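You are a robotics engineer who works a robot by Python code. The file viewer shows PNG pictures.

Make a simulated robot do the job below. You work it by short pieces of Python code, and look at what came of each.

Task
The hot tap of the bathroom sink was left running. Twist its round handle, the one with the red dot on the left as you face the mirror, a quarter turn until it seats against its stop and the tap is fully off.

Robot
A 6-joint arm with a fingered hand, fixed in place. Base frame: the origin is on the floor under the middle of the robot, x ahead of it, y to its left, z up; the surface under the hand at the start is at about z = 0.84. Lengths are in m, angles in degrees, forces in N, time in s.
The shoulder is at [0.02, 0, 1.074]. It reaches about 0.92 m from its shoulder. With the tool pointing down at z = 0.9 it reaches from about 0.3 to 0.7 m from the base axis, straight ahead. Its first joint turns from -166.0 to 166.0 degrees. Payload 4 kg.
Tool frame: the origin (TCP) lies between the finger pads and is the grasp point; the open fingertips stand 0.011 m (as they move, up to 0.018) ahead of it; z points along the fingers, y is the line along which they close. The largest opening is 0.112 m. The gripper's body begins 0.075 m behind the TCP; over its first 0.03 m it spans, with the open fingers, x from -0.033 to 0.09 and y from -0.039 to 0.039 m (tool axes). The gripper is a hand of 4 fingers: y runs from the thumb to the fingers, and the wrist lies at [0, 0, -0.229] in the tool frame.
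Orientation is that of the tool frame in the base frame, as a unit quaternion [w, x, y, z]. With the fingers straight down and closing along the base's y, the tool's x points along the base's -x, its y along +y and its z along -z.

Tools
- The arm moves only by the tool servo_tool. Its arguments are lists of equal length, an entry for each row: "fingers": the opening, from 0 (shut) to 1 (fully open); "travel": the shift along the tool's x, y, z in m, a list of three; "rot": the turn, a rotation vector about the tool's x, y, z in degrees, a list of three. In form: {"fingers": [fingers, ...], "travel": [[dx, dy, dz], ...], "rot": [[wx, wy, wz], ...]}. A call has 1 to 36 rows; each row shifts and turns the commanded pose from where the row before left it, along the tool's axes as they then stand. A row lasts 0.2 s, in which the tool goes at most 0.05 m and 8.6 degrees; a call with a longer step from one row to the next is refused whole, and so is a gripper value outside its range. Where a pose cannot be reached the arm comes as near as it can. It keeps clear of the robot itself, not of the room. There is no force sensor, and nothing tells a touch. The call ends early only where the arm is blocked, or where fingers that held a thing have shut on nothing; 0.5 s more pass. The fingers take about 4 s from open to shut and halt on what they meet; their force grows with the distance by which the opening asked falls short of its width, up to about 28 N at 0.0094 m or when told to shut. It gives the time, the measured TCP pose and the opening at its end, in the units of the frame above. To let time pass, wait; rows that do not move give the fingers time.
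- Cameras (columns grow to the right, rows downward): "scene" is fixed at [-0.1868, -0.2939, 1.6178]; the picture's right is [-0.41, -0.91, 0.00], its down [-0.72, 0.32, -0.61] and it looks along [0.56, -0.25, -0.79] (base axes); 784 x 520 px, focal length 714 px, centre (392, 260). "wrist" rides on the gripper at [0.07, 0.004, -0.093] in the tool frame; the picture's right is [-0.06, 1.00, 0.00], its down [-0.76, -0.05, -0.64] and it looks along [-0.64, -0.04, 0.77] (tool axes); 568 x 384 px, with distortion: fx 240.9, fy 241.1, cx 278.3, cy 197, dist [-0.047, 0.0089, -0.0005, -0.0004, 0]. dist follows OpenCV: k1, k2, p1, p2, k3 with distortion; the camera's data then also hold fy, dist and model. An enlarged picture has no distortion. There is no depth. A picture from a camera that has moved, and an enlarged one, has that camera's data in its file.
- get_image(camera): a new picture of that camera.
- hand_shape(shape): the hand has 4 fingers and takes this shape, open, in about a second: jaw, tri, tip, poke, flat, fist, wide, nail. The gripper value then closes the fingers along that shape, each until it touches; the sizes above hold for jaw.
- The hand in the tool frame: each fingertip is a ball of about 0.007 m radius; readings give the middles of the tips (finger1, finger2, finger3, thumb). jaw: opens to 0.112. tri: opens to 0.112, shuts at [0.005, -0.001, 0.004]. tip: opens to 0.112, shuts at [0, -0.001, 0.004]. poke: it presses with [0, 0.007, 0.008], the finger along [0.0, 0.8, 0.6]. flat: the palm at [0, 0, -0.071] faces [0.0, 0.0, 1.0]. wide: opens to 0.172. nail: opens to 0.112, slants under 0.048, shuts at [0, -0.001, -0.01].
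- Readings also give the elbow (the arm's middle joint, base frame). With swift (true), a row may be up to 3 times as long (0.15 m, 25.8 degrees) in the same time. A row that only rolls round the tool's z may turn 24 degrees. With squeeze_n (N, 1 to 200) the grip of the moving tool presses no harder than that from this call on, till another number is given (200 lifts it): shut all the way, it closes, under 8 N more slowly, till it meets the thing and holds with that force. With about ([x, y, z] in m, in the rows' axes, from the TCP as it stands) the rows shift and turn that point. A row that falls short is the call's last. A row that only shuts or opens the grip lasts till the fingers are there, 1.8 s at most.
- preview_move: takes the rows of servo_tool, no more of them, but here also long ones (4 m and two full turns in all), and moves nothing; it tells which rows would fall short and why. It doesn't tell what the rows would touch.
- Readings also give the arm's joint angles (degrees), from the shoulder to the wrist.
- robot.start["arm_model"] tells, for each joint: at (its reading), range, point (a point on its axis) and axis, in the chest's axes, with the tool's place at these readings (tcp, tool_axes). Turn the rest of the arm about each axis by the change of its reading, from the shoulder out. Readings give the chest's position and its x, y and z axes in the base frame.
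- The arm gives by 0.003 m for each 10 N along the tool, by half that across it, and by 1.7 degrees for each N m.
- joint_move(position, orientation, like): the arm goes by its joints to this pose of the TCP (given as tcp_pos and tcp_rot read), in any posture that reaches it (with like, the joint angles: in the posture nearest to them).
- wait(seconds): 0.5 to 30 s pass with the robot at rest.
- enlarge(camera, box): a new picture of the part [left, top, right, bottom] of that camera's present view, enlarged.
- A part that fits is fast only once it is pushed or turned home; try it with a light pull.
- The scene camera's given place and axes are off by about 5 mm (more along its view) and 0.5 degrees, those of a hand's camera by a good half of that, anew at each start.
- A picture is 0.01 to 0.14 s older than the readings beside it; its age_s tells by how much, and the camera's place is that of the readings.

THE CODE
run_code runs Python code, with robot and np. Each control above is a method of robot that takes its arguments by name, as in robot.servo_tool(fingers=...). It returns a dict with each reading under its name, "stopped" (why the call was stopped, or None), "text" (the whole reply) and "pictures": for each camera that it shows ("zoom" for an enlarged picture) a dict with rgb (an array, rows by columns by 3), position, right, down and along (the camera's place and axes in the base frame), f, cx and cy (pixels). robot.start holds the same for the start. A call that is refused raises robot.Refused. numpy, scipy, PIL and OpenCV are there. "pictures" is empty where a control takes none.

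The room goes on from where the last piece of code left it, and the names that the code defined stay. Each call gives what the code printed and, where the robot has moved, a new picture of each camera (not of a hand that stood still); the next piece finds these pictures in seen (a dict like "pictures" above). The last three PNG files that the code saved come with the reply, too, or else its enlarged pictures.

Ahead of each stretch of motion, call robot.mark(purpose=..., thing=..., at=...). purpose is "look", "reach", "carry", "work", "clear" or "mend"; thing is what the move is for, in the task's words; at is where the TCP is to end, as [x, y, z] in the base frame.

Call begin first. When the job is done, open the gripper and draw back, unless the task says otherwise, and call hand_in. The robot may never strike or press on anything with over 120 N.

Request:
begin()

```text
The code runs in /workdir/runs/start0.
clock: 0.0
tcp_pos: [0.2297, -0.3559, 1.1772]
tcp_rot: [-0.001, 0.001, 1.0, 0.001]
width: 0.1118
shape: jaw
fingertips: [[0.0192, 0.0628, 0.0051], [-0.0005, 0.0621, 0.0048], [-0.019, 0.0623, 0.0043], [-0.0001, -0.064, 0.0037]]
joint angles: [59.6, 11.3, 0.0, 93.7, -0.1, 74.9, -149.5]
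elbow: [0.0777, -0.093, 1.4488]
chest position: [0.0005, 0.0001, 1.0747]
chest axes: [[1.0, -0.0002, 0.0], [0.0002, 1.0, 0.0], [0.0, 0.0, 1.0]]
at 0 s; pictures: scene, wrist
```

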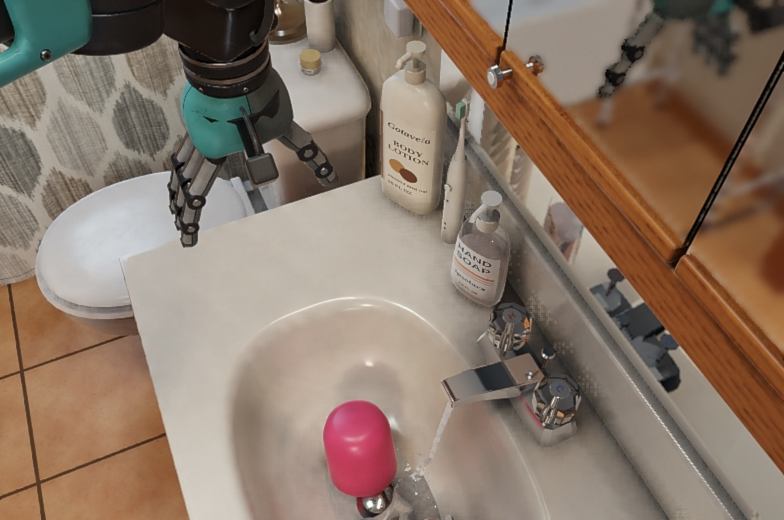

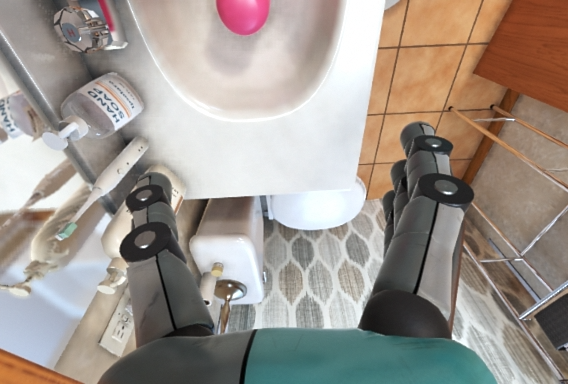

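```python
print(robot.start.keys())
print(robot.start['arm_model'])
for k,p in robot.start['pictures'].items():
    print(k,{a:b for a,b in p.items() if a!='rgb'})
z1=robot.enlarge(camera='scene',box=[430,280,620,460])
z2=robot.enlarge(camera='scene',box=[470,290,560,370])
z3=robot.enlarge(camera='wrist',box=[30,0,150,90])
for z in (z1,z2,z3):
    print(z['text']); print({a:b for a,b in z['pictures']['zoom'].items() if a!='rgb'}, z['pictures']['zoom']['rgb'].shape)
```

```text
dict_keys(['stopped', 'text', 'clock', 'tcp_pos', 'tcp_rot', 'width', 'shape', 'fingertips', 'joint angles', 'elbow', 'chest position', 'chest axes', 'pictures', 'arm_model'])
{'at': [59.6, 11.34, 0.0, 93.73, -0.09, 74.94, -149.49], 'range': [[-164.0, 164.0], [-84.0, 118.0], [0.0, 0.0], [2.0, 147.0], [-84.0, 84.0], [-115.0, 115.0], [-172.0, 172.0]], 'point': [[0.02, 0.0, -0.1647], [0.02, 0.0, 0.0], [0.0316, -0.0198, 0.1143], [0.0772, -0.0974, 0.3736], [0.1915, -0.2922, 0.3513], [0.2295, -0.3568, 0.3311], [0.2295, -0.3568, 0.2611]], 'axis': [[0.0, 0.0, -1.0], [0.8625, 0.5061, 0.0], [0.0, 0.0, 0.0], [0.8625, 0.5061, 0.0], [-0.1316, 0.2242, -0.9656], [0.8617, 0.5074, 0.0004], [0.0003, 0.0003, -1.0]], 'slides': [False, False, False, False, False, False, False], 'tcp': [0.2296, -0.3568, 0.1024], 'tool_axes': [[-1.0, 0.0003, -0.0003], [0.0003, 1.0, 0.0003], [0.0003, 0.0003, -1.0]]}
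scene {'position': array([-0.1868, -0.2939,  1.6178]), 'right': array([-0.4093, -0.9124,  0.    ]), 'down': array([-0.7222,  0.324 , -0.6111]), 'along': array([ 0.5576, -0.2501, -0.7916]), 'f': 714.3, 'cx': 392.0, 'cy': 260.0, 'age_s': 0.092}
wrist {'position': array([ 0.1588, -0.3527,  1.2685]), 'right': array([0.0653, 0.9978, 0.0012]), 'down': array([ 0.7655, -0.0509,  0.6413]), 'along': array([ 0.64  , -0.041 , -0.7672]), 'f': 240.9, 'cx': 278.3, 'cy': 197.0, 'fy': 241.1, 'dist': array([-0.047 ,  0.0089, -0.0005, -0.0004,  0.    ]), 'model': 'radial', 'age_s': 0.041}
2.89 times; it has an f, cx and cy of its own
{'position': array([-0.1868, -0.2939,  1.6178]), 'right': array([-0.4093, -0.9124,  0.    ]), 'down': array([-0.7222,  0.324 , -0.6111]), 'along': array([ 0.5576, -0.2501, -0.7916]), 'f': 2063.7, 'cx': 7.8, 'cy': -57.8, 'age_s': 0.1} (520, 784, 3)
6.50 times; it has an f, cx and cy of its own
{'position': array([-0.1868, -0.2939,  1.6178]), 'right': array([-0.4093, -0.9124,  0.    ]), 'down': array([-0.7222,  0.324 , -0.6111]), 'along': array([ 0.5576, -0.2501, -0.7916]), 'f': 4643.2, 'cx': -407.5, 'cy': -195.0, 'age_s': 0.095} (520, 784, 3)
3.86 times; it has an f, cx and cy of its own
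{'position': array([ 0.1589, -0.3527,  1.2685]), 'right': array([0.0651, 0.9978, 0.0011]), 'down': array([ 0.7655, -0.0507,  0.6414]), 'along': array([ 0.6401, -0.0409, -0.7672]), 'f': 930.2, 'cx': 1044.0, 'cy': 803.9, 'age_s': 0.038} (383, 568, 3)
at 4 s; pictures: 002_zoom.png, 003_zoom.png, 004_zoom.png
```

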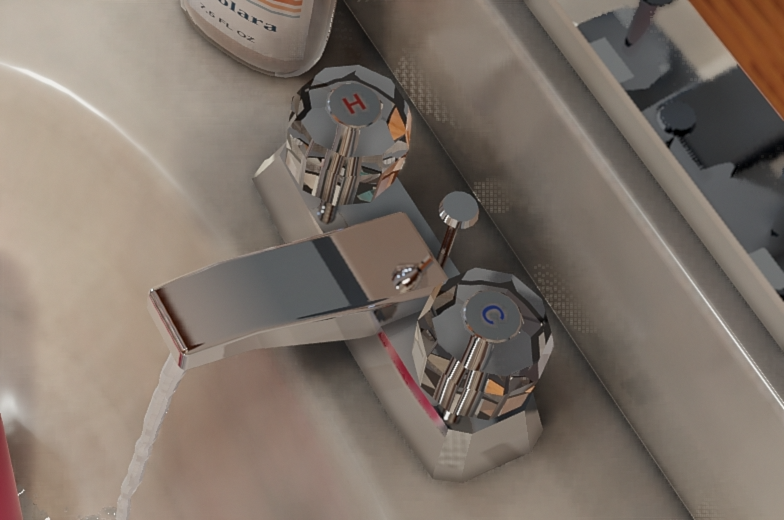

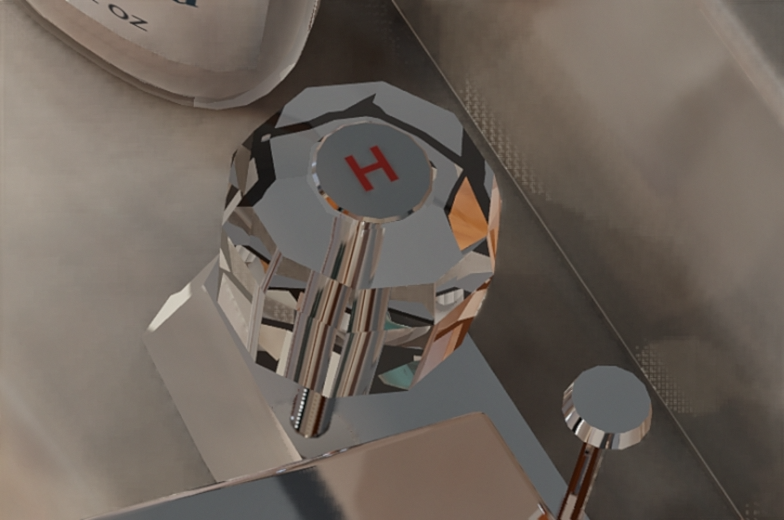

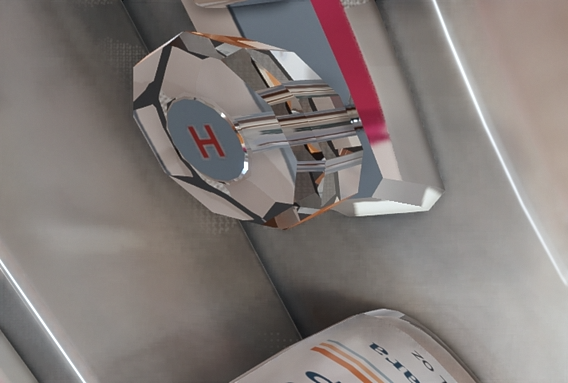

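```python
import cv2
from PIL import Image
from scipy.spatial.transform import Rotation as Rot
def ray(p,u,v):
    if 'dist' in p:
        K=np.array([[p['f'],0,p['cx']],[0,p['fy'],p['cy']],[0,0,1]])
        x,y=cv2.undistortPoints(np.array([[[u,v]]],float),K,np.array(p['dist']))[0,0]
    else:
        x,y=(u-p['cx'])/p['f'],(v-p['cy'])/p['f']
    d=p['along']+x*p['right']+y*p['down']
    return np.array(p['position']),d/np.linalg.norm(d)
def tri(*rs):
    A=np.zeros((3,3));b=np.zeros(3)
    for o,d in rs:
        M=np.eye(3)-np.outer(d,d);A+=M;b+=M@o
    X=np.linalg.solve(A,b)
    return X,[np.linalg.norm(np.cross(X-o,d)) for o,d in rs]
def atz(p,u,v,z):
    o,d=ray(p,u,v);return o+d*(z-o[2])/d[2]
def proj(p,X):
    X=np.array(X)-p['position'];c=np.array([X@p['right'],X@p['down'],X@p['along']])
    if 'dist' in p:
        K=np.array([[p['f'],0,p['cx']],[0,p['fy'],p['cy']],[0,0,1]])
        return cv2.projectPoints(c[None],np.zeros(3),np.zeros(3),K,np.array(p['dist']))[0][0,0]
    return np.array([p['cx']+p['f']*c[0]/c[2],p['cy']+p['f']*c[1]/c[2]])
S=robot.start['pictures']['scene'];W=robot.start['pictures']['wrist']
Z1,Z2,Z3=[z['pictures']['zoom'] for z in (z1,z2,z3)]
H,e=tri(ray(Z2,372,169),ray(Z3,206,141));print('H',H,e)
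print('C',atz(Z1,492,314,H[2]))
print('rod',atz(Z1,459,208,H[2]))
print('soap nozzle',tri(ray(S,491,198),ray(W,54,141)))
print('lotion top',tri(ray(S,416,47),ray(W,107,287)))
print('counter corner',tri(ray(S,121,259),ray(W,353,189)))
print('dist', np.linalg.norm(H-S['position']), 282/4643*((H-S['position'])@S['along']))
a=robot.enlarge(camera='scene',box=[360,20,660,320])
b=robot.enlarge(camera='wrist',box=[0,0,240,200])
c=robot.enlarge(camera='wrist',box=[0,150,284,384])
ZA,ZB,ZC=[z['pictures']['zoom'] for z in (a,b,c)]
```

```text
H [ 0.16896305 -0.60486042  0.92674433] [np.float64(9.676868293887083e-05), np.float64(9.67686829390763e-05)]
C [ 0.06722475 -0.60490398  0.92674433]
rod [ 0.11103821 -0.61775006  0.92674433]
soap nozzle (array([ 0.26455855, -0.61809528,  1.02369858]), [np.float64(0.0017346858748346914), np.float64(0.0017346858748345643)])
lotion top (array([ 0.45947479, -0.61745243,  1.09506816]), [np.float64(0.0033617590119081695), np.float64(0.0033617590119080186)])
counter corner (array([ 0.51290844, -0.20117802,  0.83604325]), [np.float64(0.00472789255554663), np.float64(0.0047278925555465)])
dist 0.8371509289296293 0.04999741260010751
at 7 s; pictures: 005_zoom.png, 006_zoom.png, 007_zoom.png
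```

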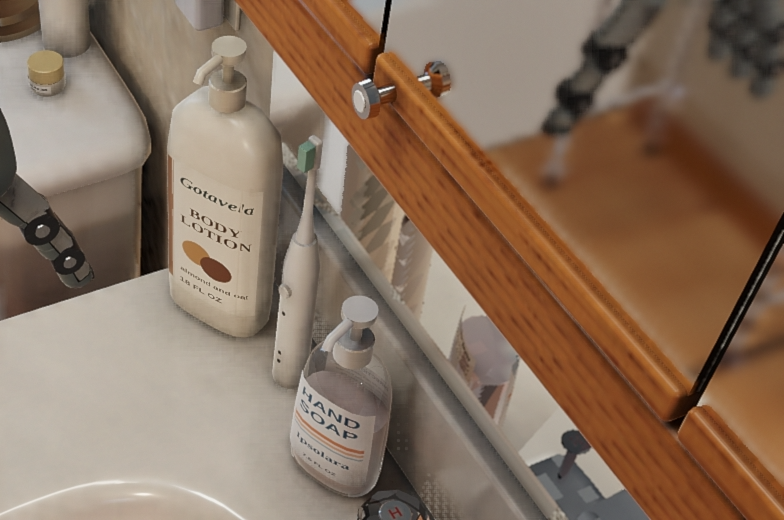

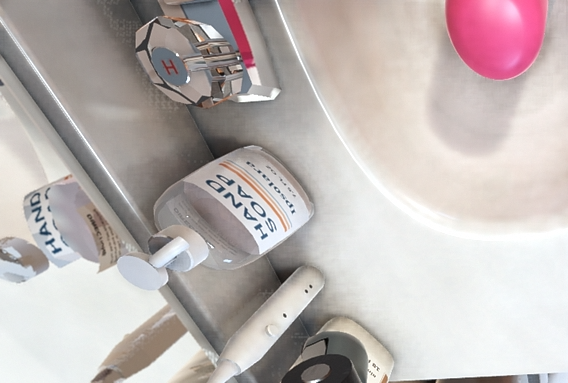

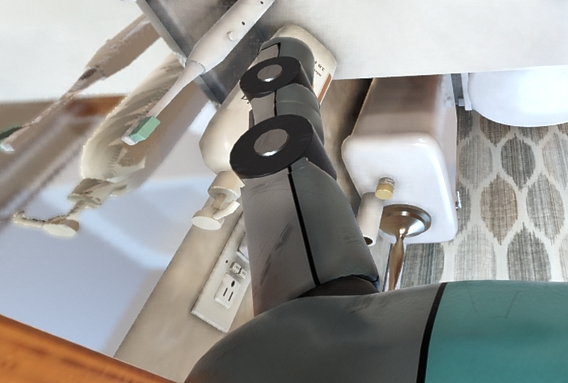

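```python
def plane(p,a,b):
    o,d1=ray(p,*a);_,d2=ray(p,*b);n=np.cross(d1,d2);n/=np.linalg.norm(n);return n,n@o
def line_at_x(P1,P2,x):
    return np.linalg.solve(np.array([P1[0],P2[0],[1,0,0]]),[P1[1],P2[1],x])
P1=plane(ZA,(237,0),(652,520));P2=plane(ZC,(0,316),(170,381))
print(P1,P2)
for x in (0,0.2,0.4):print('cab edge',line_at_x(P1,P2,x))
# backsplash foot
P1=plane(Z1,(345,0),(692,520));P2=plane(Z3,(238,222),(303,337))
for x in (0,0.2,0.4):print('splash foot',line_at_x(P1,P2,x))
P1=plane(Z1,(660,240),(784,410));P2=plane(Z3,(0,262),(85,383))
for x in (0,0.2,0.4):print('splash top hl',line_at_x(P1,P2,x))
print('soap top',tri(ray(ZA,360,308),ray(ZB,142,271)))
print('brush',tri(ray(ZA,308,155),ray(ZC,142,130)))
for uv in [(292,455),(320,485),(358,497),(380,480)]:print('soap base',atz(ZA,*uv,0.842))
for uv in [(250,147),(285,160),(315,210)]:print('soap base w',atz(ZB,*uv,0.845))
Image.fromarray(S['rgb']).resize((1568,1040),Image.LANCZOS).save('s.png')
Image.fromarray(W['rgb']).resize((1420,960),Image.LANCZOS).save('w.png')
```

```text
(array([ 0.00356385,  0.83125177, -0.5558847 ]), np.float64(-1.1442808888541647)) (array([ 0.00698939, -0.24655291,  0.96910413]), np.float64(1.3173784117908054))
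cab edge [ 0.         -0.56336372  1.21605038]
cab edge [ 0.2        -0.56555934  1.21404935]
cab edge [ 0.4        -0.56775497  1.21204831]
splash foot [ 0.         -0.64358371  0.88927332]
splash foot [ 0.2        -0.66132448  0.8552419 ]
splash foot [ 0.4        -0.67906525  0.82121048]
splash top hl [ 0.         -0.66176035  0.9595907 ]
splash top hl [ 0.2        -0.66592213  0.95214898]
splash top hl [ 0.4        -0.67008391  0.94470725]
soap top (array([ 0.26505208, -0.6190895 ,  1.02245525]), [np.float64(0.0022914304244915054), np.float64(0.0022914304244912123)])
brush (array([ 0.35793368, -0.62564186,  1.07676882]), [np.float64(0.0015374714559424916), np.float64(0.0015374714559423493)])
soap base [ 0.29188374 -0.59710083  0.842     ]
soap base [ 0.25816142 -0.60367424  0.842     ]
soap base [ 0.23674391 -0.62466176  0.842     ]
soap base [ 0.24355184 -0.64750338  0.842     ]
soap base w [ 0.23116593 -0.63148814  0.845     ]
soap base w [ 0.24339746 -0.60574389  0.845     ]
soap base w [ 0.28819693 -0.59784977  0.845     ]
at 7 s; pictures: s.png, w.png
```

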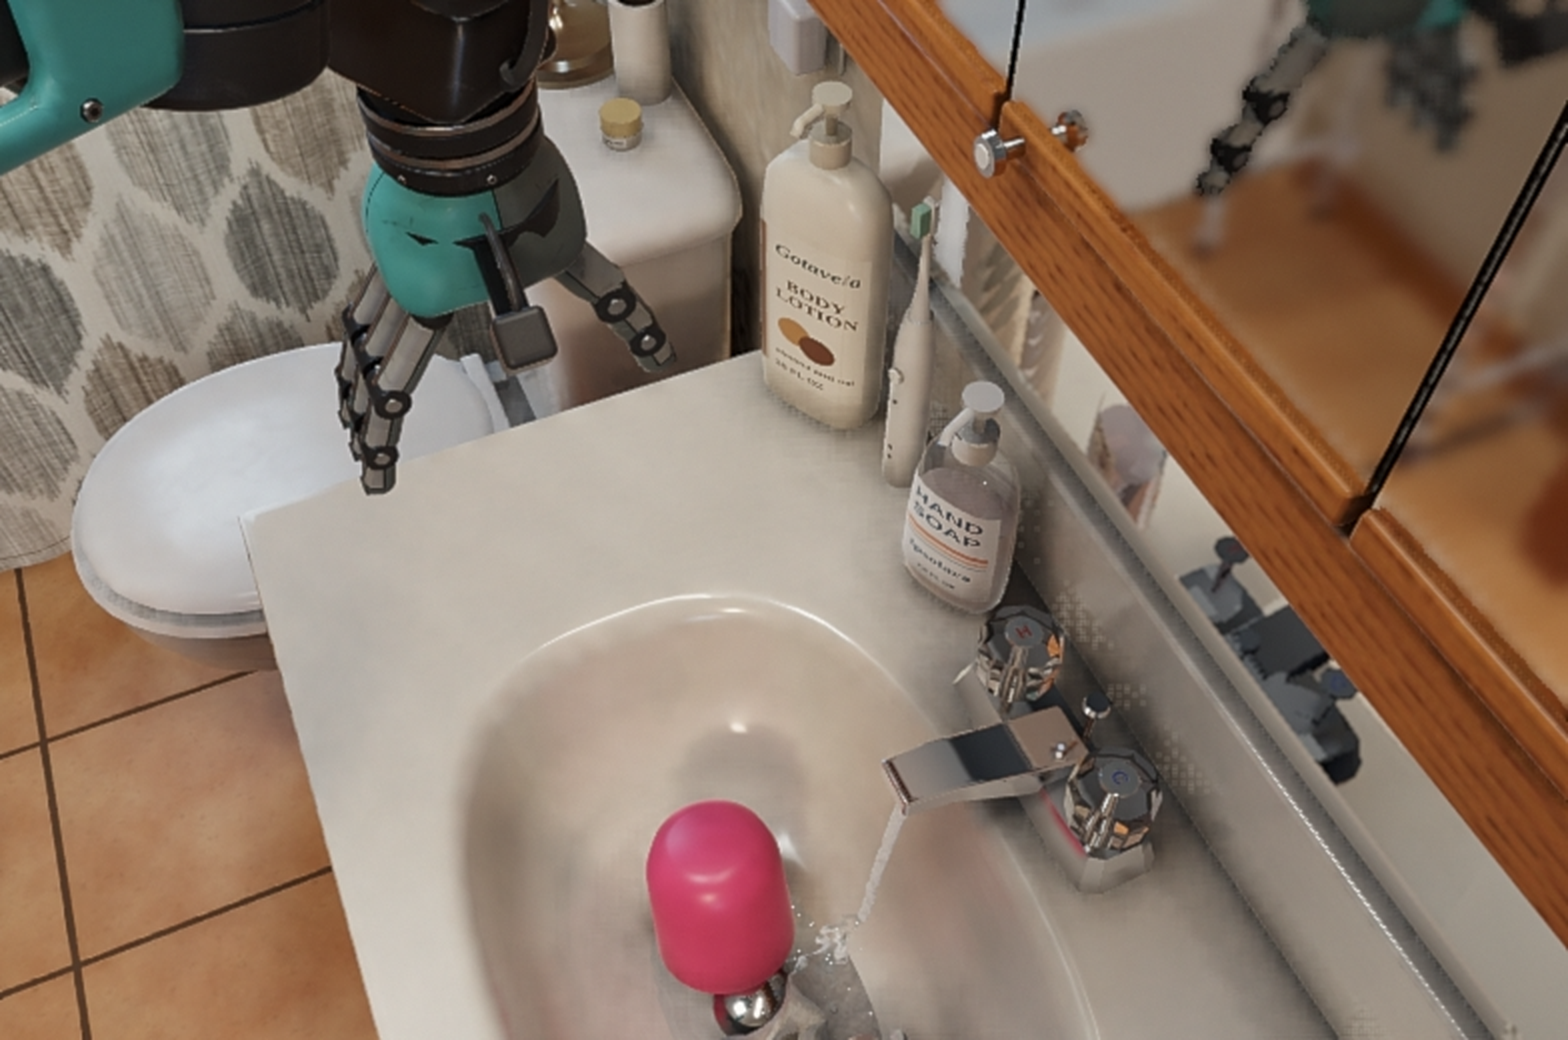

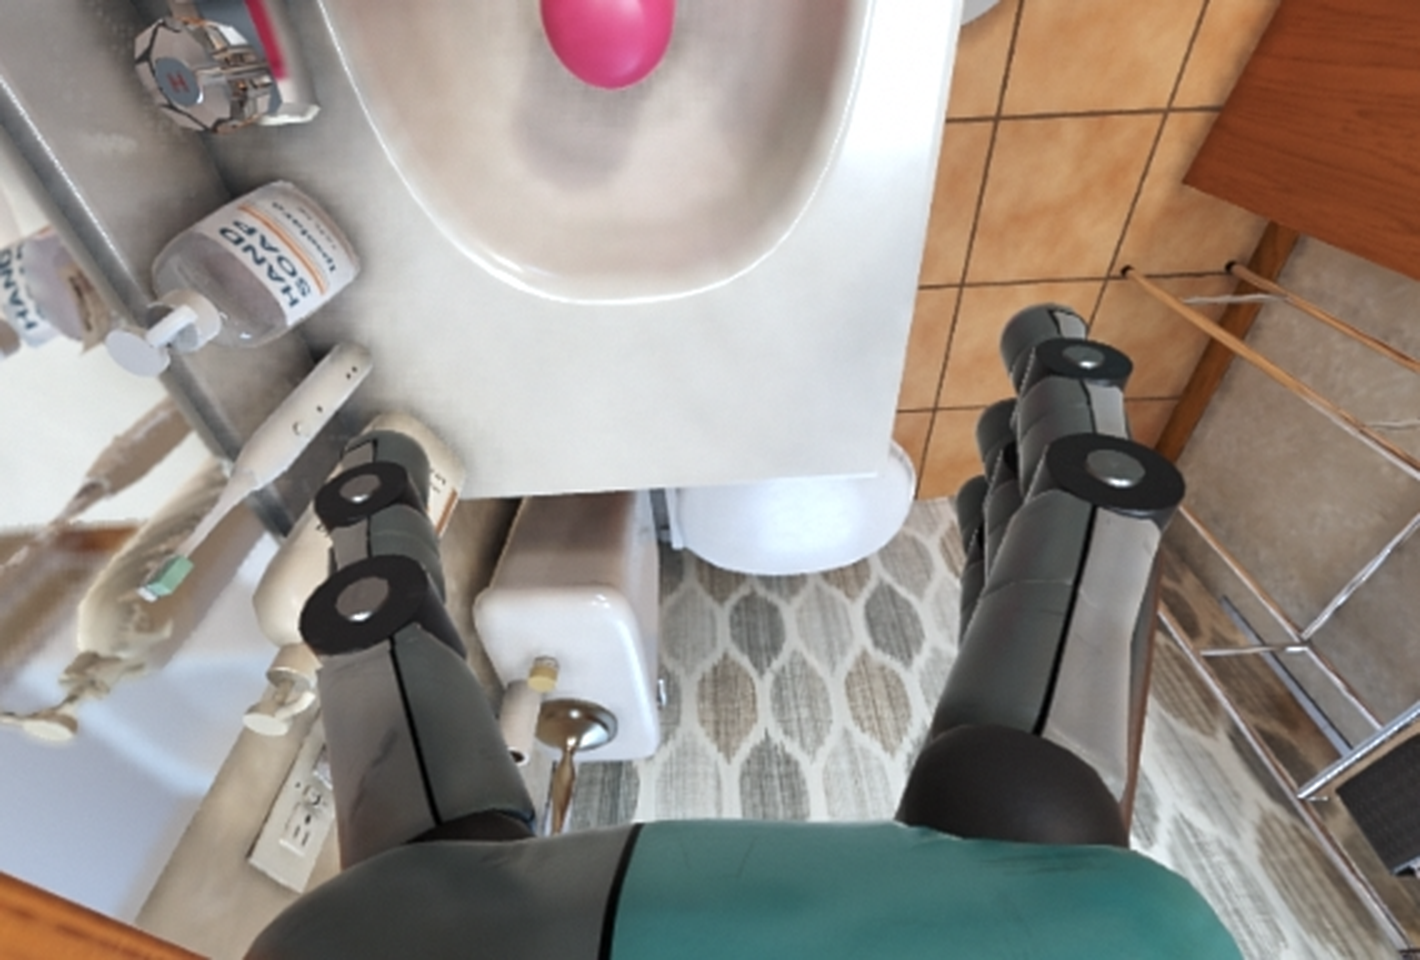

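```python
def atx(p,u,v,x):
    o,d=ray(p,u,v);return o+d*(x-o[0])/d[0]
xc=0.1181
print('rod',atx(Z1,459,208,xc))
for nm,a_,b_ in [('back',(404,211),(447,280)),('mid',(331,233),(370,305)),('tip',(152,291),(185,352))]:
    m=atx(Z1,(a_[0]+b_[0])/2,(a_[1]+b_[1])/2,xc);print(nm,m,atz(Z1,*a_,m[2]),atz(Z1,*b_,m[2]))
def rect(p,c,half,n=600):
    # top view as seen facing the mirror: right = -x, up = -y
    g=np.linspace(-half,half,n);U,V=np.meshgrid(g,g)
    X=np.stack([c[0]-U,c[1]+V,np.full_like(U,c[2])],-1)-p['position']
    d=X@p['along'];mx=(p['cx']+p['f']*(X@p['right'])/d).astype('f');my=(p['cy']+p['f']*(X@p['down'])/d).astype('f')
    return cv2.remap(p['rgb'],mx,my,cv2.INTER_CUBIC)
Cc=atz(Z1,492,314,H[2])
Z4=robot.enlarge(camera='scene',box=[515,360,605,440])['pictures']['zoom']
Image.fromarray(np.hstack([rect(Z2,H,0.03,500),rect(Z3,H,0.03,500),rect(Z4,Cc,0.03,500)])).save('rect.png')
def circ(img,p,c,r,col,s=1):
    pts=np.array([proj(p,c+r*np.array([np.cos(t),np.sin(t),0])) for t in np.linspace(0,2*np.pi,60)])*s
    cv2.polylines(img,[pts.round().astype(np.int32)],True,col,1,cv2.LINE_AA)
ims=[]
for p,s in ((Z2,1.2),(Z3,1.63)):
    im=cv2.resize(p['rgb'],None,fx=s,fy=s)[:624].copy()
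    for dz,r,col in [(0,0.0105,(255,0,0)),(-0.004,0.02,(0,255,0)),(-0.013,0.025,(0,255,255)),(-0.022,0.025,(255,255,0)),(-0.038,0.02,(255,0,255))]:
        circ(im,p,H+[0,0,dz],r,col,s)
    ims.append(im)
Image.fromarray(np.hstack(ims)).save('prof.png')
AM=robot.start['arm_model'];CH=np.array(robot.start['chest position'])
im=cv2.copyMakeBorder(S['rgb'],150,0,100,0,cv2.BORDER_CONSTANT).copy()
for i in (3,4,5,6):
    P=np.array(AM['point'][i])+CH;ax=np.array(AM['axis'][i])
    for t in np.arange(-0.06,0.061,0.01):
        q=proj(S,P+t*ax)+[100,150];cv2.circle(im,tuple(int(k) for k in q),4 if abs(t)<1e-6 else 2,[(255,0,0),(0,255,0),(255,255,0),(0,255,255)][i-3],-1)
Image.fromarray(cv2.resize(im[:450,:520],None,fx=2,fy=2)).save('arm.png')
```

```text
rod [ 0.1181     -0.62542859  0.91035929]
back [ 0.1181     -0.61413512  0.88873963] [ 0.1353475  -0.61446843  0.88873963] [ 0.10124774 -0.61380945  0.88873963]
mid [ 0.1181     -0.57852047  0.89600725] [ 0.13534398 -0.57953549  0.89600725] [ 0.10126496 -0.57752953  0.89600725]
tip [ 0.1181     -0.49686017  0.91649894] [ 0.13210642 -0.49694428  0.91649894] [ 0.10437071 -0.49677773  0.91649894]
at 10 s; pictures: rect.png, prof.png, arm.png
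```

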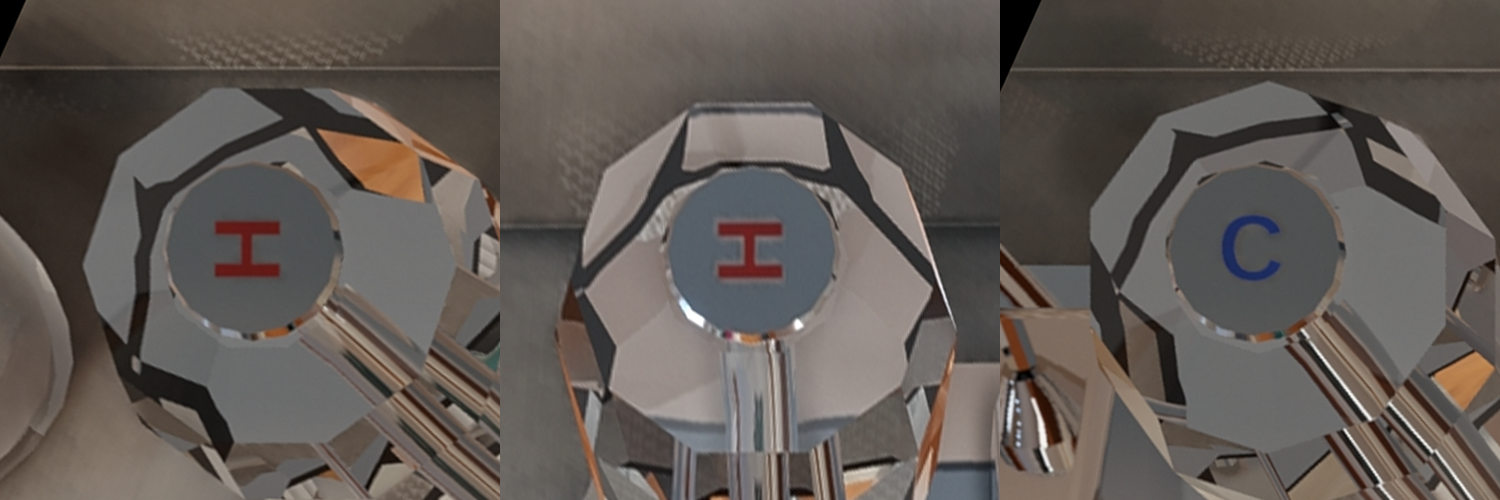

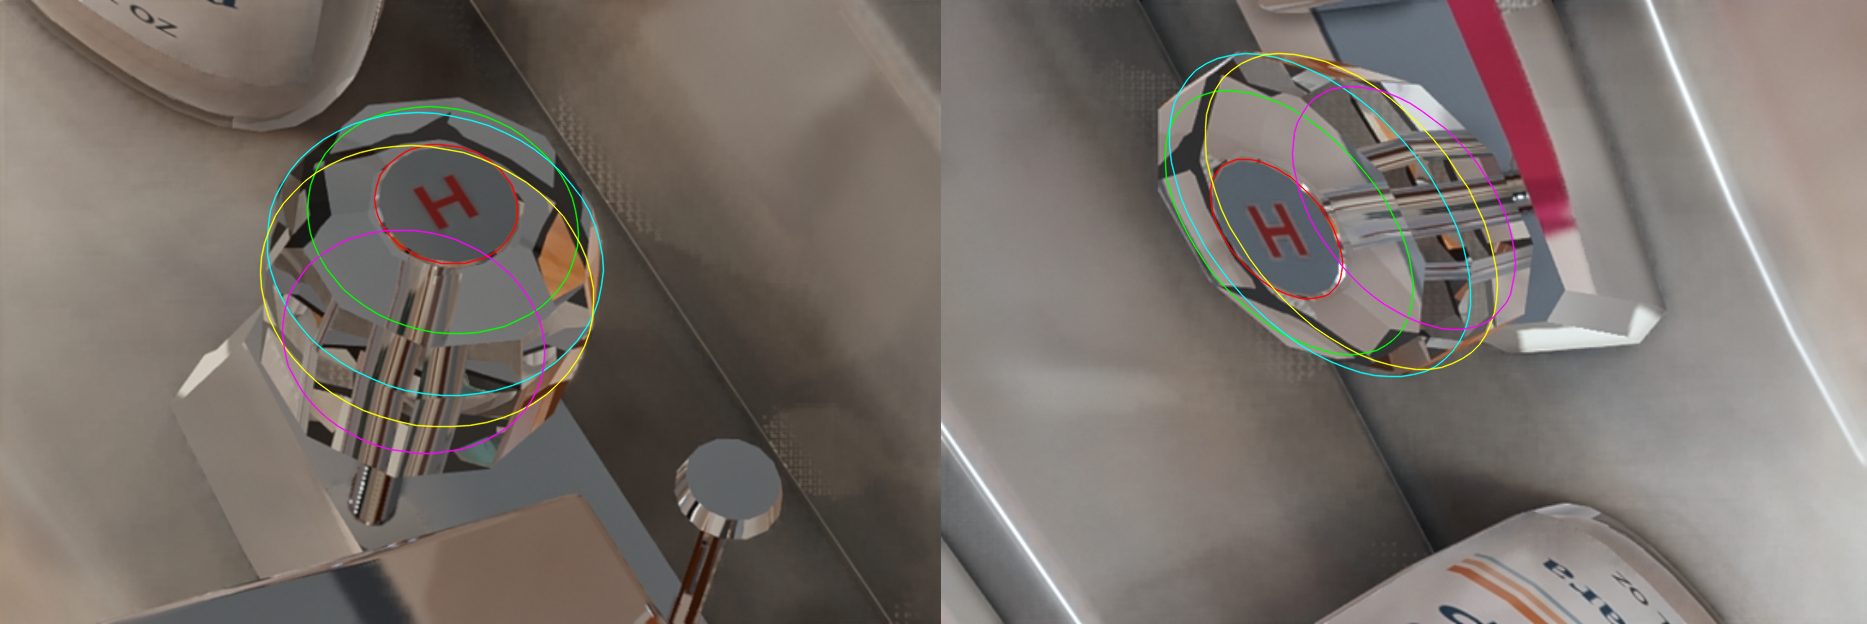

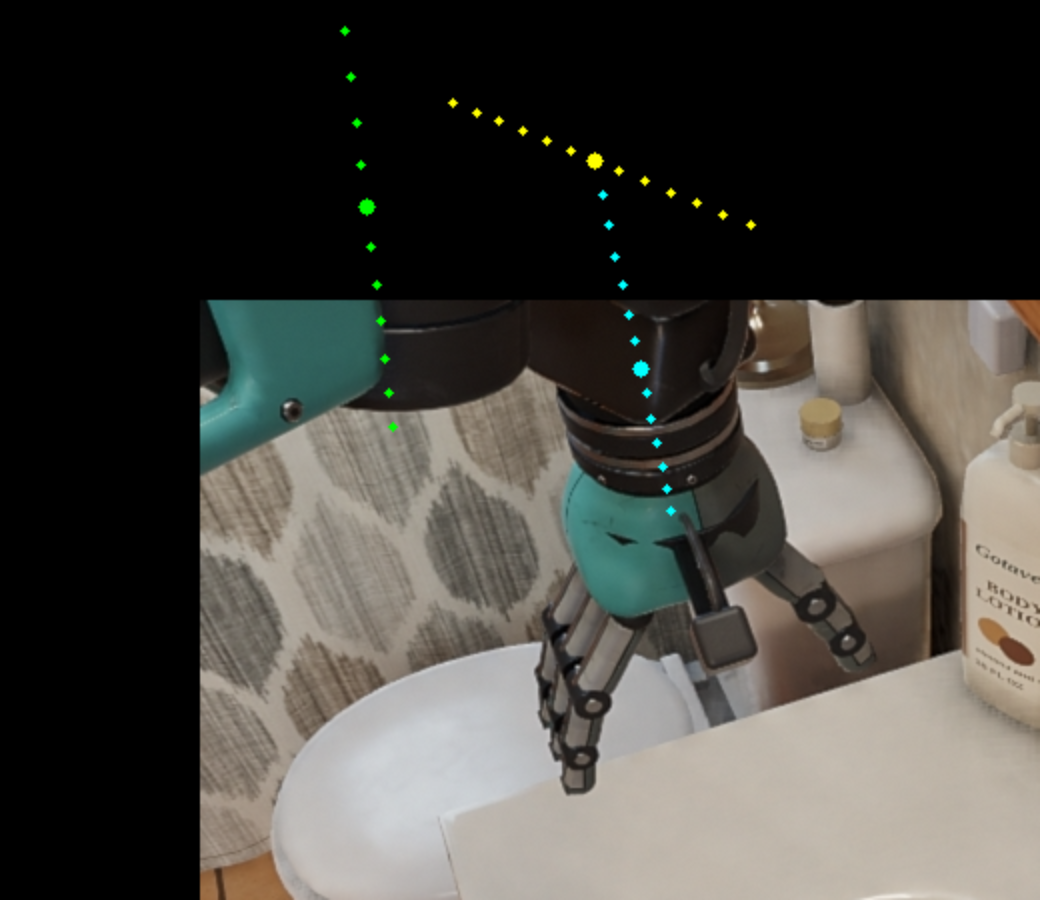

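```python
from scipy.optimize import least_squares
print('splash foot',atz(Z1,345,0,0.84),atz(Z1,692,520,0.84),atz(Z3,238,222,0.84),atz(Z3,303,337,0.84))
o,d=ray(ZC,62,228);t=(1.095-o[2])/d[2];print('lotion mirror',o+t*d)
o,d=ray(ZC,203,221);t=(1.095-o[2])/d[2];print('lotion',o+t*d)
print('rod mirror',atz(Z1,677,115,0.9104))
q0=np.array(AM['at']);PT=np.array(AM['point'])+CH;AX=np.array(AM['axis'])
def fk(q):
    R=np.eye(3);t=np.zeros(3);pts=[];axs=[]
    for i in range(7):
        pts.append(R@PT[i]+t);axs.append(R@AX[i])
        Ri=Rot.from_rotvec(AX[i]*np.radians(q[i]-q0[i])).as_matrix()
        t=t+R@(PT[i]-Ri@PT[i]);R=R@Ri
    return R@(np.array(AM['tcp'])+CH)+t,R@np.array(AM['tool_axes']).T,pts,axs
def ik(p,R,qi=None):
    qi=q0 if qi is None else qi
    idx=[0,1,3,4,5,6]
    def full(x):
        q=np.zeros(7);q[idx]=x;return q
    def f(x):
        P,Rr,_,_=fk(full(x));return np.r_[P-p,0.2*Rot.from_matrix(Rr@R.T).as_rotvec()]
    s=least_squares(f,qi[idx]);return full(s.x),np.linalg.norm(s.fun)
Rd=np.diag([-1.,1,-1])
def Rz(a):return Rot.from_euler('z',a,degrees=True).as_matrix()
def ori(az,tx,ty=0):
    # az: azimuth of the tool's y; tx: wrist leans toward tool +y; ty: wrist leans toward tool +x
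    return Rz(az-90)@Rot.from_rotvec(np.radians([-tx,-ty,0])).as_matrix()@Rd
def cyl(c,a,r,h):
    a=a/np.linalg.norm(a);u=np.cross(a,[1,0.1,0.2]);u/=np.linalg.norm(u);v=np.cross(a,u)
    return np.array([c+s*h*a+k*r*(np.cos(t)*u+np.sin(t)*v) for s in(-1,-.5,0,.5,1) for k in (0.33,0.66,1) for t in np.linspace(0,2*np.pi,24,endpoint=False)])
def dcab(P):
    def dq(y0,z0):
        dy=P[:,1]-y0;dz=z0-P[:,2]
        return np.where((dy<0)&(dz<0),np.maximum(dy,dz),np.hypot(np.maximum(dy,0),np.maximum(dz,0))).min()
    return min(dq(-0.565,1.214),dq(-0.545,1.24))
def clr(q):
    _,_,pts,axs=fk(q)
    return dcab(cyl(pts[4],axs[4],0.042,0.045)),dcab(cyl(pts[5],axs[5],0.04,0.045))
G=np.array([H[0],H[1],0.912])
for tx,ty in [(0,0),(8,0),(12,0),(15,0),(20,0),(12,5),(12,-5)]:
    print('tilt',tx,ty)
    for az in (135,90,45):
        R=ori(az,tx,ty);q,e=ik(G,R)
        print('  ',az,q.round(0),round(e,4),np.round(clr(q),3),'wrist',(G-0.229*R[:,2]).round(3),'cam',(G+R@[0.09,0,-0.09]).round(3))
```

```text
splash foot [ 0.26570863 -0.66909472  0.84      ] [-0.00929831 -0.66707306  0.84      ] [ 0.19731017 -0.67287141  0.84      ] [ 0.23909892 -0.67124034  0.84      ]
lotion mirror [ 0.46095613 -0.75863465  1.095     ]
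lotion [ 0.45759384 -0.62220362  1.095     ]
rod mirror [ 0.11907137 -0.72939845  0.9104    ]
tilt 0 0
   135 [  76.   56.    0.   64.    0.   60. -211.] 0.0 [-0.005  0.033] wrist [ 0.169 -0.605  1.141] cam [ 0.105 -0.669  1.002]
   90 [  76.   56.    0.   64.    0.   60. -166.] 0.0 [-0.005  0.033] wrist [ 0.169 -0.605  1.141] cam [ 0.079 -0.605  1.002]
   45 [  76.   56.    0.   64.    0.   60. -121.] 0.0 [-0.005  0.033] wrist [ 0.169 -0.605  1.141] cam [ 0.105 -0.541  1.002]
tilt 8 0
   135 [  79.   52.    0.   74.   -7.   47. -209.] 0.0 [0.001 0.033] wrist [ 0.146 -0.582  1.139] cam [ 0.096 -0.66   1.001]
   90 [  75.   52.    0.   75.    3.   46. -167.] 0.0 [0.006 0.034] wrist [ 0.169 -0.573  1.139] cam [ 0.079 -0.592  1.001]
   45 [  72.   54.    0.   70.   12.   52. -127.] 0.0 [0.005 0.031] wrist [ 0.191 -0.582  1.139] cam [ 0.114 -0.532  1.001]
tilt 12 0
   135 [  80.   51.    0.   78.   -9.   41. -208.] 0.0 [0.007 0.034] wrist [ 0.135 -0.571  1.136] cam [ 0.092 -0.655  1.   ]
   90 [  75.   50.    0.   80.    4.   39. -167.] 0.0 [0.016 0.037] wrist [ 0.169 -0.557  1.136] cam [ 0.079 -0.586  1.   ]
   45 [  70.   53.    0.   72.   16.   49. -128.] 0.0 [0.012 0.032] wrist [ 0.203 -0.571  1.136] cam [ 0.119 -0.528  1.   ]
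tilt 15 0
   135 [  81.   50.    0.   81.  -11.   37. -208.] 0.0 [0.013 0.037] wrist [ 0.127 -0.563  1.133] cam [ 0.089 -0.652  0.999]
   90 [  74.   48.    0.   83.    5.   34. -167.] 0.0 [0.024 0.039] wrist [ 0.169 -0.546  1.133] cam [ 0.079 -0.582  0.999]
   45 [  69.   53.    0.   73.   20.   46. -129.] 0.0 [0.019 0.033] wrist [ 0.211 -0.563  1.133] cam [ 0.122 -0.525  0.999]
tilt 20 0
   135 [  82.   48.    0.   85.  -14.   30. -209.] 0.0 [0.024 0.045] wrist [ 0.114 -0.549  1.127] cam [ 0.084 -0.647  0.997]
   90 [  73.   47.    0.   88.    6.   26. -167.] 0.0 [0.04  0.049] wrist [ 0.169 -0.527  1.127] cam [ 0.079 -0.574  0.997]
   45 [  66.   53.    0.   76.   25.   41. -130.] 0.0 [0.032 0.038] wrist [ 0.224 -0.549  1.127] cam [ 0.127 -0.519  0.997]
tilt 12 5
   135 [  82.   53.    0.   74.  -16.   46. -205.] 0.0 [0.002 0.033] wrist [ 0.121 -0.585  1.135] cam [ 0.087 -0.661  0.992]
   90 [  77.   49.    0.   81.   -3.   37. -165.] 0.0 [0.015 0.04 ] wrist [ 0.149 -0.557  1.135] cam [ 0.072 -0.587  0.992]
   45 [  72.   51.    0.   78.   11.   41. -125.] 0.0 [0.018 0.034] wrist [ 0.189 -0.557  1.135] cam [ 0.113 -0.523  0.992]
tilt 12 -5
   135 [  77.   49.    0.   81.   -3.   37. -210.] 0.0 [0.015 0.04 ] wrist [ 0.149 -0.557  1.135] cam [ 0.097 -0.649  1.007]
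   90 [  72.   51.    0.   78.   11.   41. -170.] 0.0 [0.018 0.034] wrist [ 0.189 -0.557  1.135] cam [ 0.087 -0.585  1.007]
   45 [  69.   57.    0.   65.   24.   56. -134.] 0.0 [0.009 0.031] wrist [ 0.217 -0.585  1.135] cam [ 0.125 -0.533  1.007]
at 10 s; pictures: none, as the robot has not moved
```

```python
def qR(q):return Rot.from_quat([q[1],q[2],q[3],q[0]]).as_matrix()
P0=np.array(robot.start['tcp_pos']);R0=qR(robot.start['tcp_rot'])
for nm,w,s in [('f1 pip',(1115,467),(392,405)),('f1 dip',(1083,357),(379,457)),('th pip',(361,597),(616,304)),('th dip',(362,488),(650,343))]:
    X,e=tri(ray(W,w[0]/2.5,w[1]/2.5),ray(S,s[0]/2,s[1]/2));print(nm,(R0.T@(X-P0)).round(4),np.round(e,4))
Zh=robot.enlarge(camera='scene',box=[130,50,370,260])['pictures']['zoom']
im=Zh['rgb'].copy()
for t in robot.start['fingertips']:
    q=proj(Zh,P0+R0@t);cv2.circle(im,tuple(int(k) for k in q),3,(255,0,0),-1)
q=proj(Zh,W['position']);cv2.circle(im,tuple(int(k) for k in q),3,(255,255,0),-1)
Image.fromarray(im).save('hand.png')
Zs=robot.enlarge(camera='scene',box=[420,180,540,320])['pictures']['zoom']
Zw=robot.enlarge(camera='wrist',box=[30,55,160,165])['pictures']['zoom']
def ell(img,p,c,a,b,yaw,col,n=2.6):
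    T=np.linspace(0,2*np.pi,80);sg=lambda x:np.sign(x)*abs(x)**(2/n)
    pts=np.array([proj(p,np.array(c)+Rz(yaw)@[a*sg(np.cos(t)),b*sg(np.sin(t)),0]) for t in T])
    cv2.polylines(img,[pts.round().astype(np.int32)],True,col,1,cv2.LINE_AA)
for p,nm in((Zs,'soap_s.png'),(Zw,'soap_w.png')):
    im=p['rgb'].copy()
    for z,col in((0.845,(255,0,0)),(0.90,(0,255,0)),(0.945,(0,255,255))):ell(im,p,[0.268,-0.622,z],0.037,0.024,20,col)
    circ(im,p,np.array([0.267,-0.621,0.99]),0.014,(255,255,0))
    Image.fromarray(im).save(nm)
```

```text
f1 pip [ 0.0265  0.0479 -0.0399] [0.0019 0.0019]
f1 dip [ 0.0258  0.058  -0.0137] [0.0022 0.0022]
th pip [ 0.0069 -0.0484 -0.0373] [0.002 0.002]
th dip [ 0.0073 -0.0601 -0.0115] [0.0014 0.0014]
at 14 s; pictures: hand.png, soap_s.png, soap_w.png
```

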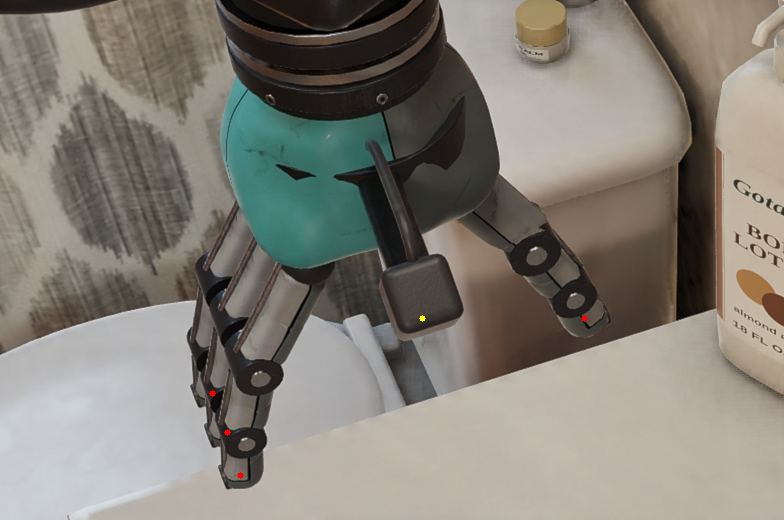

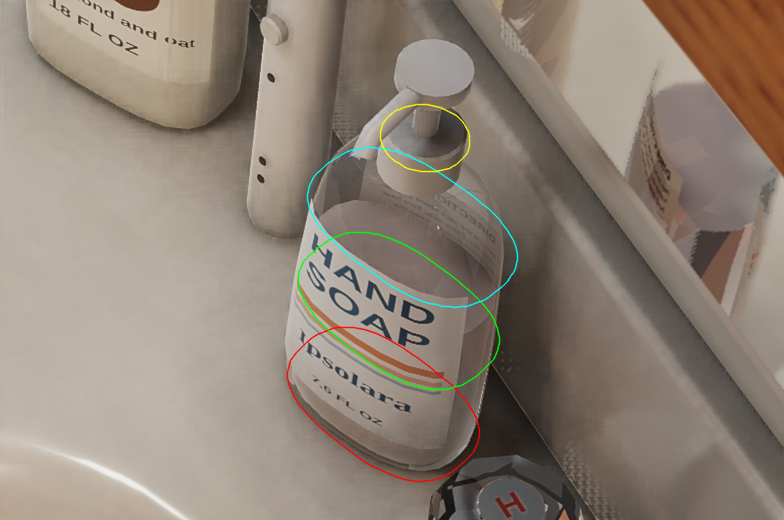

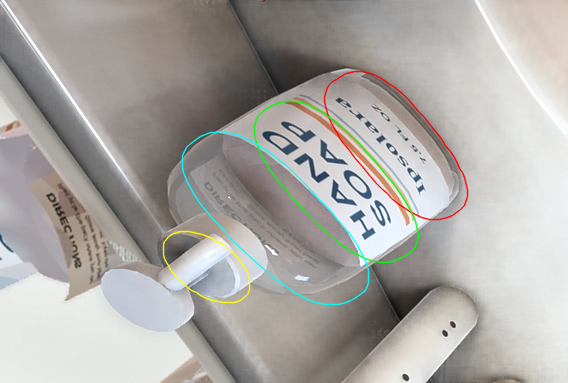

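```python
def handpts(w):
    y=w/2+0.007;z=-0.08+np.sqrt(0.0902**2-(y-0.03)**2);out=[]
    for x,s in((0.019,1),(0,1),(-0.019,1),(0,-1)):
        for t in np.linspace(0,1,14):
            out.append([x,s*(0.03+(y-0.03)*t+0.003*np.sin(np.pi*t)),-0.08+(z+0.08)*t,0.0105-0.003*t])
    for x in np.linspace(-0.025,0.025,4):
        for yy in np.linspace(-0.031,0.031,5):
            for zz in np.linspace(-0.08,-0.19,9):out.append([x,yy,zz,0.009])
    out.append([0.075,0.004,-0.098,0.02])
    return np.array(out)
def dcyl(P,c,r,z0,z1):
    a=np.hypot(P[:,0]-c[0],P[:,1]-c[1])-r;b=np.maximum(P[:,2]-z1,z0-P[:,2])
    return np.where((a<0)&(b<0),np.maximum(a,b),np.hypot(np.maximum(a,0),np.maximum(b,0)))
from scipy.spatial import cKDTree
sg=lambda x:np.sign(x)*abs(x)**(2/2.6)
sp=[np.array([0.267,-0.621,z])+Rz(20)@[0.037*k*sg(np.cos(t)),0.023*max(k,.6)*sg(np.sin(t)),0] for z,k in [(z,1) for z in np.arange(0.845,0.946,0.004)]+[(0.953,.95),(0.96,.85),(0.967,.65)] for t in np.linspace(0,6.28,70)]
sp+=[[0.266+0.014*np.cos(t),-0.62+0.014*np.sin(t),z] for z in np.arange(0.97,1.027,0.004) for t in np.linspace(0,6.28,24)]
sp+=[np.array([0.261,-0.62,1.02])*(1-t)+t*np.array([0.248,-0.583,1.005]) for t in np.linspace(0,1,12)]
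soapT=cKDTree(np.array(sp))
spoutT=cKDTree(np.array([[xc+s*np.interp(y,[-0.614,-0.578,-0.497],[.0172,.0172,.014]),y,np.interp(y,[-0.614,-0.578,-0.497],[.889,.896,.9165])-dz] for y in np.arange(-0.614,-0.49,0.002) for s in np.linspace(-1,1,15) for dz in(0,0.005,0.01)]))
def allclr(p,R,w,qi=None):
    hp=handpts(w);P=p+hp[:,:3]@R.T;r=hp[:,3];q,e=ik(p,R,qi)
    d=dict(cab=min(clr(q)),soap=(soapT.query(P)[0]-r).min(),spout=(spoutT.query(P)[0]-r).min(),rod=(dcyl(P,[xc,-0.6254],0.008,0.86,0.9104)-r).min(),
      cold=(dcyl(P,Cc,0.025,0.88,0.927)-r).min(),wall=(P[:,1]+0.665-r).min(),hot=(np.minimum(dcyl(P,H,0.024,0.887,0.922),dcyl(P,H,0.012,0.9,0.927))-r).min())
    return {k:round(float(v)*1000) for k,v in d.items()},q,e
def tcp_for(c,R):return np.array(c)-0.010*R[:,2]
GC=np.array([H[0],H[1],0.907])
for tx,ty in [(10,12),(12,14),(14,14),(14,18)]:
    print(tx,ty)
    for az in (95,70,45,22,0,-5):
        R=ori(az,tx,ty);d,q,e=allclr(tcp_for(GC,R),R,0.05 if 0<=az<95 else 0.066)
        print('  ',az,q.round(0),round(e,4),d)
R=ori(95,28,14);pp=tcp_for(GC+[0,0.035,0.06],R);d,q,e=allclr(pp,R,0.075);print(pp,d,q.round(0));_,_,pts,axs=fk(q);print(proj(S,pts[4]),proj(S,pts[5]),proj(S,pp))
```

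```text
10 12
   95 [  82.   50.    0.   79.  -15.   39. -167.] 0.0 {'cab': 8, 'soap': 54, 'spout': 4, 'rod': 40, 'cold': 48, 'wall': 13, 'hot': 6}
   70 [  79.   48.    0.   84.   -6.   33. -145.] 0.0 {'cab': 18, 'soap': 41, 'spout': 20, 'rod': 25, 'cold': 55, 'wall': 23, 'hot': -1}
   45 [  75.   47.    0.   85.    3.   33. -122.] 0.0 {'cab': 26, 'soap': 27, 'spout': 21, 'rod': 13, 'cold': 46, 'wall': 31, 'hot': -1}
   22 [  71.   49.    0.   82.   11.   36. -101.] 0.0 {'cab': 26, 'soap': 18, 'spout': 16, 'rod': 8, 'cold': 40, 'wall': 41, 'hot': -1}
   0 [ 69.  52.   0.  76.  19.  43. -83.] 0.0 {'cab': 21, 'soap': 13, 'spout': 14, 'rod': 13, 'cold': 38, 'wall': 33, 'hot': -1}
   -5 [ 68.  52.   0.  74.  21.  45. -79.] 0.0 {'cab': 19, 'soap': 9, 'spout': 15, 'rod': 12, 'cold': 30, 'wall': 30, 'hot': 6}
12 14
   95 [  83.   49.    0.   82.  -17.   35. -167.] 0.0 {'cab': 14, 'soap': 54, 'spout': 4, 'rod': 40, 'cold': 44, 'wall': 14, 'hot': 6}
   70 [  79.   47.    0.   87.   -7.   28. -145.] 0.0 {'cab': 27, 'soap': 41, 'spout': 20, 'rod': 25, 'cold': 52, 'wall': 23, 'hot': -1}
   45 [  74.   46.    0.   88.    4.   28. -122.] 0.0 {'cab': 35, 'soap': 27, 'spout': 22, 'rod': 13, 'cold': 46, 'wall': 31, 'hot': -1}
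   22 [  70.   48.    0.   84.   13.   32. -101.] 0.0 {'cab': 35, 'soap': 19, 'spout': 17, 'rod': 8, 'cold': 40, 'wall': 42, 'hot': -1}
   0 [ 67.  51.   0.  77.  22.  41. -83.] 0.0 {'cab': 29, 'soap': 12, 'spout': 15, 'rod': 14, 'cold': 38, 'wall': 33, 'hot': -1}
   -5 [ 67.  52.   0.  75.  24.  43. -80.] 0.0 {'cab': 27, 'soap': 8, 'spout': 16, 'rod': 13, 'cold': 31, 'wall': 30, 'hot': 6}
14 14
   95 [  83.   48.    0.   84.  -16.   32. -168.] 0.0 {'cab': 20, 'soap': 54, 'spout': 4, 'rod': 40, 'cold': 43, 'wall': 14, 'hot': 5}
   70 [  79.   46.    0.   89.   -5.   26. -146.] 0.0 {'cab': 33, 'soap': 41, 'spout': 20, 'rod': 25, 'cold': 53, 'wall': 24, 'hot': -2}
   45 [  73.   46.    0.   89.    6.   26. -122.] 0.0 {'cab': 40, 'soap': 27, 'spout': 23, 'rod': 13, 'cold': 47, 'wall': 31, 'hot': -2}
   22 [  69.   48.    0.   84.   16.   32. -101.] 0.0 {'cab': 39, 'soap': 18, 'spout': 18, 'rod': 9, 'cold': 41, 'wall': 42, 'hot': -2}
   0 [ 66.  52.   0.  76.  25.  42. -85.] 0.0 {'cab': 31, 'soap': 10, 'spout': 16, 'rod': 14, 'cold': 38, 'wall': 33, 'hot': -2}
   -5 [ 66.  53.   0.  74.  27.  44. -81.] 0.0 {'cab': 29, 'soap': 6, 'spout': 17, 'rod': 14, 'cold': 31, 'wall': 30, 'hot': 5}
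14 18
   95 [  86.   49.    0.   84.  -21.   31. -167.] 0.0 {'cab': 22, 'soap': 54, 'spout': 3, 'rod': 39, 'cold': 36, 'wall': 14, 'hot': 6}
   70 [  81.   45.    0.   91.   -9.   22. -146.] 0.0 {'cab': 38, 'soap': 41, 'spout': 19, 'rod': 24, 'cold': 47, 'wall': 24, 'hot': -2}
   45 [  75.   45.    0.   93.    3.   20. -121.] 0.0 {'cab': 48, 'soap': 27, 'spout': 23, 'rod': 13, 'cold': 45, 'wall': 31, 'hot': -2}
   22 [  69.   47.    0.   89.   15.   25. -100.] 0.0 {'cab': 49, 'soap': 19, 'spout': 18, 'rod': 9, 'cold': 40, 'wall': 42, 'hot': -2}
   0 [ 66.  50.   0.  81.  25.  35. -82.] 0.0 {'cab': 42, 'soap': 11, 'spout': 16, 'rod': 14, 'cold': 38, 'wall': 33, 'hot': -2}
   -5 [ 65.  52.   0.  78.  27.  38. -79.] 0.0 {'cab': 40, 'soap': 7, 'spout': 17, 'rod': 14, 'cold': 31, 'wall': 30, 'hot': 6}
[ 0.16624315 -0.56543325  0.97554414] {'cab': 62, 'soap': 66, 'spout': 30, 'rod': 83, 'cold': 78, 'wall': 49, 'hot': 47} [  82.   34.    0.  105.  -12.   11. -171.]
[397.10827697 266.20116491] [438.41735524 270.1159972 ] [487.38421317 305.76572034]
at 14 s; pictures: none, as the robot has not moved
```

```python
from scipy.spatial.transform import Slerp
o,d=ray(S,493,77);DK=o+d*(-0.522-o[1])/d[1];print('door knob',DK)
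def rows(p,R,poses):
    tr=[];ro=[]
    for p2,R2 in poses:
        tr.append((R.T@(p2-p)).tolist());ro.append(np.degrees(Rot.from_matrix(R.T@R2).as_rotvec()).tolist());p,R=p2,R2
    return tr,ro
def ease(t):return t*t*(3-2*t)
def slerp(Ra,Rb,t):return Slerp([0,1],Rot.from_matrix([Ra,Rb]))(float(np.clip(t,0,1))).as_matrix()
Rpre=ori(90,26,11);Ppre=tcp_for(GC+[0.003,0.03,0.05],Rpre)
N=14
poses=[(P0+(Ppre-P0)*ease(i/N),slerp(R0,Rpre,ease(i/N))) for i in range(1,N+1)]
fing=[1+(0.66-1)*i/N for i in range(1,N+1)]
for (p,R),f in zip(poses,fing):
    d,q,e=allclr(p,R,f*0.112);_,_,pts,axs=fk(q)
    print(p.round(3),q.round(0),d,round(np.linalg.norm(pts[5]-DK),3))
tr,ro=rows(P0,R0,poses)
print(robot.preview_move(fingers=fing,travel=tr,rot=ro)['text'])
```

```text
door knob [ 0.15119056 -0.522       1.30434653]
[ 0.229 -0.359  1.174] [  60.   11.    0.   94.    0.   74. -150.] {'cab': 130, 'soap': 225, 'spout': 273, 'rod': 336, 'cold': 320, 'wall': 237, 'hot': 293} 0.206
[ 0.226 -0.368  1.165] [  61.   12.    0.   95.    1.   72. -151.] {'cab': 126, 'soap': 214, 'spout': 263, 'rod': 325, 'cold': 309, 'wall': 229, 'hot': 282} 0.197
[ 0.223 -0.381  1.152] [  62.   13.    0.   97.    1.   67. -152.] {'cab': 119, 'soap': 197, 'spout': 248, 'rod': 307, 'cold': 293, 'wall': 217, 'hot': 265} 0.183
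[ 0.218 -0.398  1.135] [  63.   14.    0.   98.    1.   62. -154.] {'cab': 111, 'soap': 176, 'spout': 229, 'rod': 285, 'cold': 272, 'wall': 201, 'hot': 243} 0.166
[ 0.212 -0.418  1.116] [  65.   16.    0.  100.    1.   56. -156.] {'cab': 101, 'soap': 152, 'spout': 209, 'rod': 259, 'cold': 247, 'wall': 182, 'hot': 218} 0.147
[ 0.206 -0.44   1.094] [  67.   18.    0.  102.    0.   50. -157.] {'cab': 91, 'soap': 126, 'spout': 188, 'rod': 231, 'cold': 221, 'wall': 162, 'hot': 190} 0.129
[ 0.2   -0.463  1.072] [  69.   20.    0.  103.   -1.   43. -159.] {'cab': 80, 'soap': 101, 'spout': 156, 'rod': 202, 'cold': 193, 'wall': 141, 'hot': 162} 0.114
[ 0.194 -0.486  1.049] [  71.   23.    0.  104.   -1.   36. -160.] {'cab': 68, 'soap': 79, 'spout': 122, 'rod': 173, 'cold': 167, 'wall': 119, 'hot': 134} 0.106
[ 0.187 -0.508  1.027] [  73.   26.    0.  104.   -2.   30. -161.] {'cab': 57, 'soap': 65, 'spout': 91, 'rod': 146, 'cold': 143, 'wall': 99, 'hot': 108} 0.106
[ 0.182 -0.528  1.008] [  75.   29.    0.  104.   -3.   24. -163.] {'cab': 50, 'soap': 60, 'spout': 65, 'rod': 122, 'cold': 122, 'wall': 80, 'hot': 85} 0.114
[ 0.177 -0.545  0.991] [  76.   31.    0.  104.   -4.   20. -164.] {'cab': 49, 'soap': 64, 'spout': 47, 'rod': 101, 'cold': 106, 'wall': 65, 'hot': 67} 0.125
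[ 0.173 -0.559  0.978] [  77.   34.    0.  104.   -5.   16. -165.] {'cab': 52, 'soap': 64, 'spout': 36, 'rod': 86, 'cold': 94, 'wall': 53, 'hot': 55} 0.137
[ 0.171 -0.567  0.969] [  78.   35.    0.  103.   -5.   14. -165.] {'cab': 57, 'soap': 61, 'spout': 30, 'rod': 77, 'cold': 83, 'wall': 45, 'hot': 46} 0.145
[ 0.17  -0.571  0.966] [  78.   36.    0.  103.   -5.   13. -165.] {'cab': 57, 'soap': 60, 'spout': 28, 'rod': 73, 'cold': 80, 'wall': 44, 'hot': 41} 0.148
every row is in reach
fingertips at the last pose, as now bent (base frame): [[0.156, -0.519, 0.931], [0.175, -0.518, 0.934], [0.193, -0.517, 0.938], [0.169, -0.63, 0.991]]
at 17 s; pictures: scene, wrist
```

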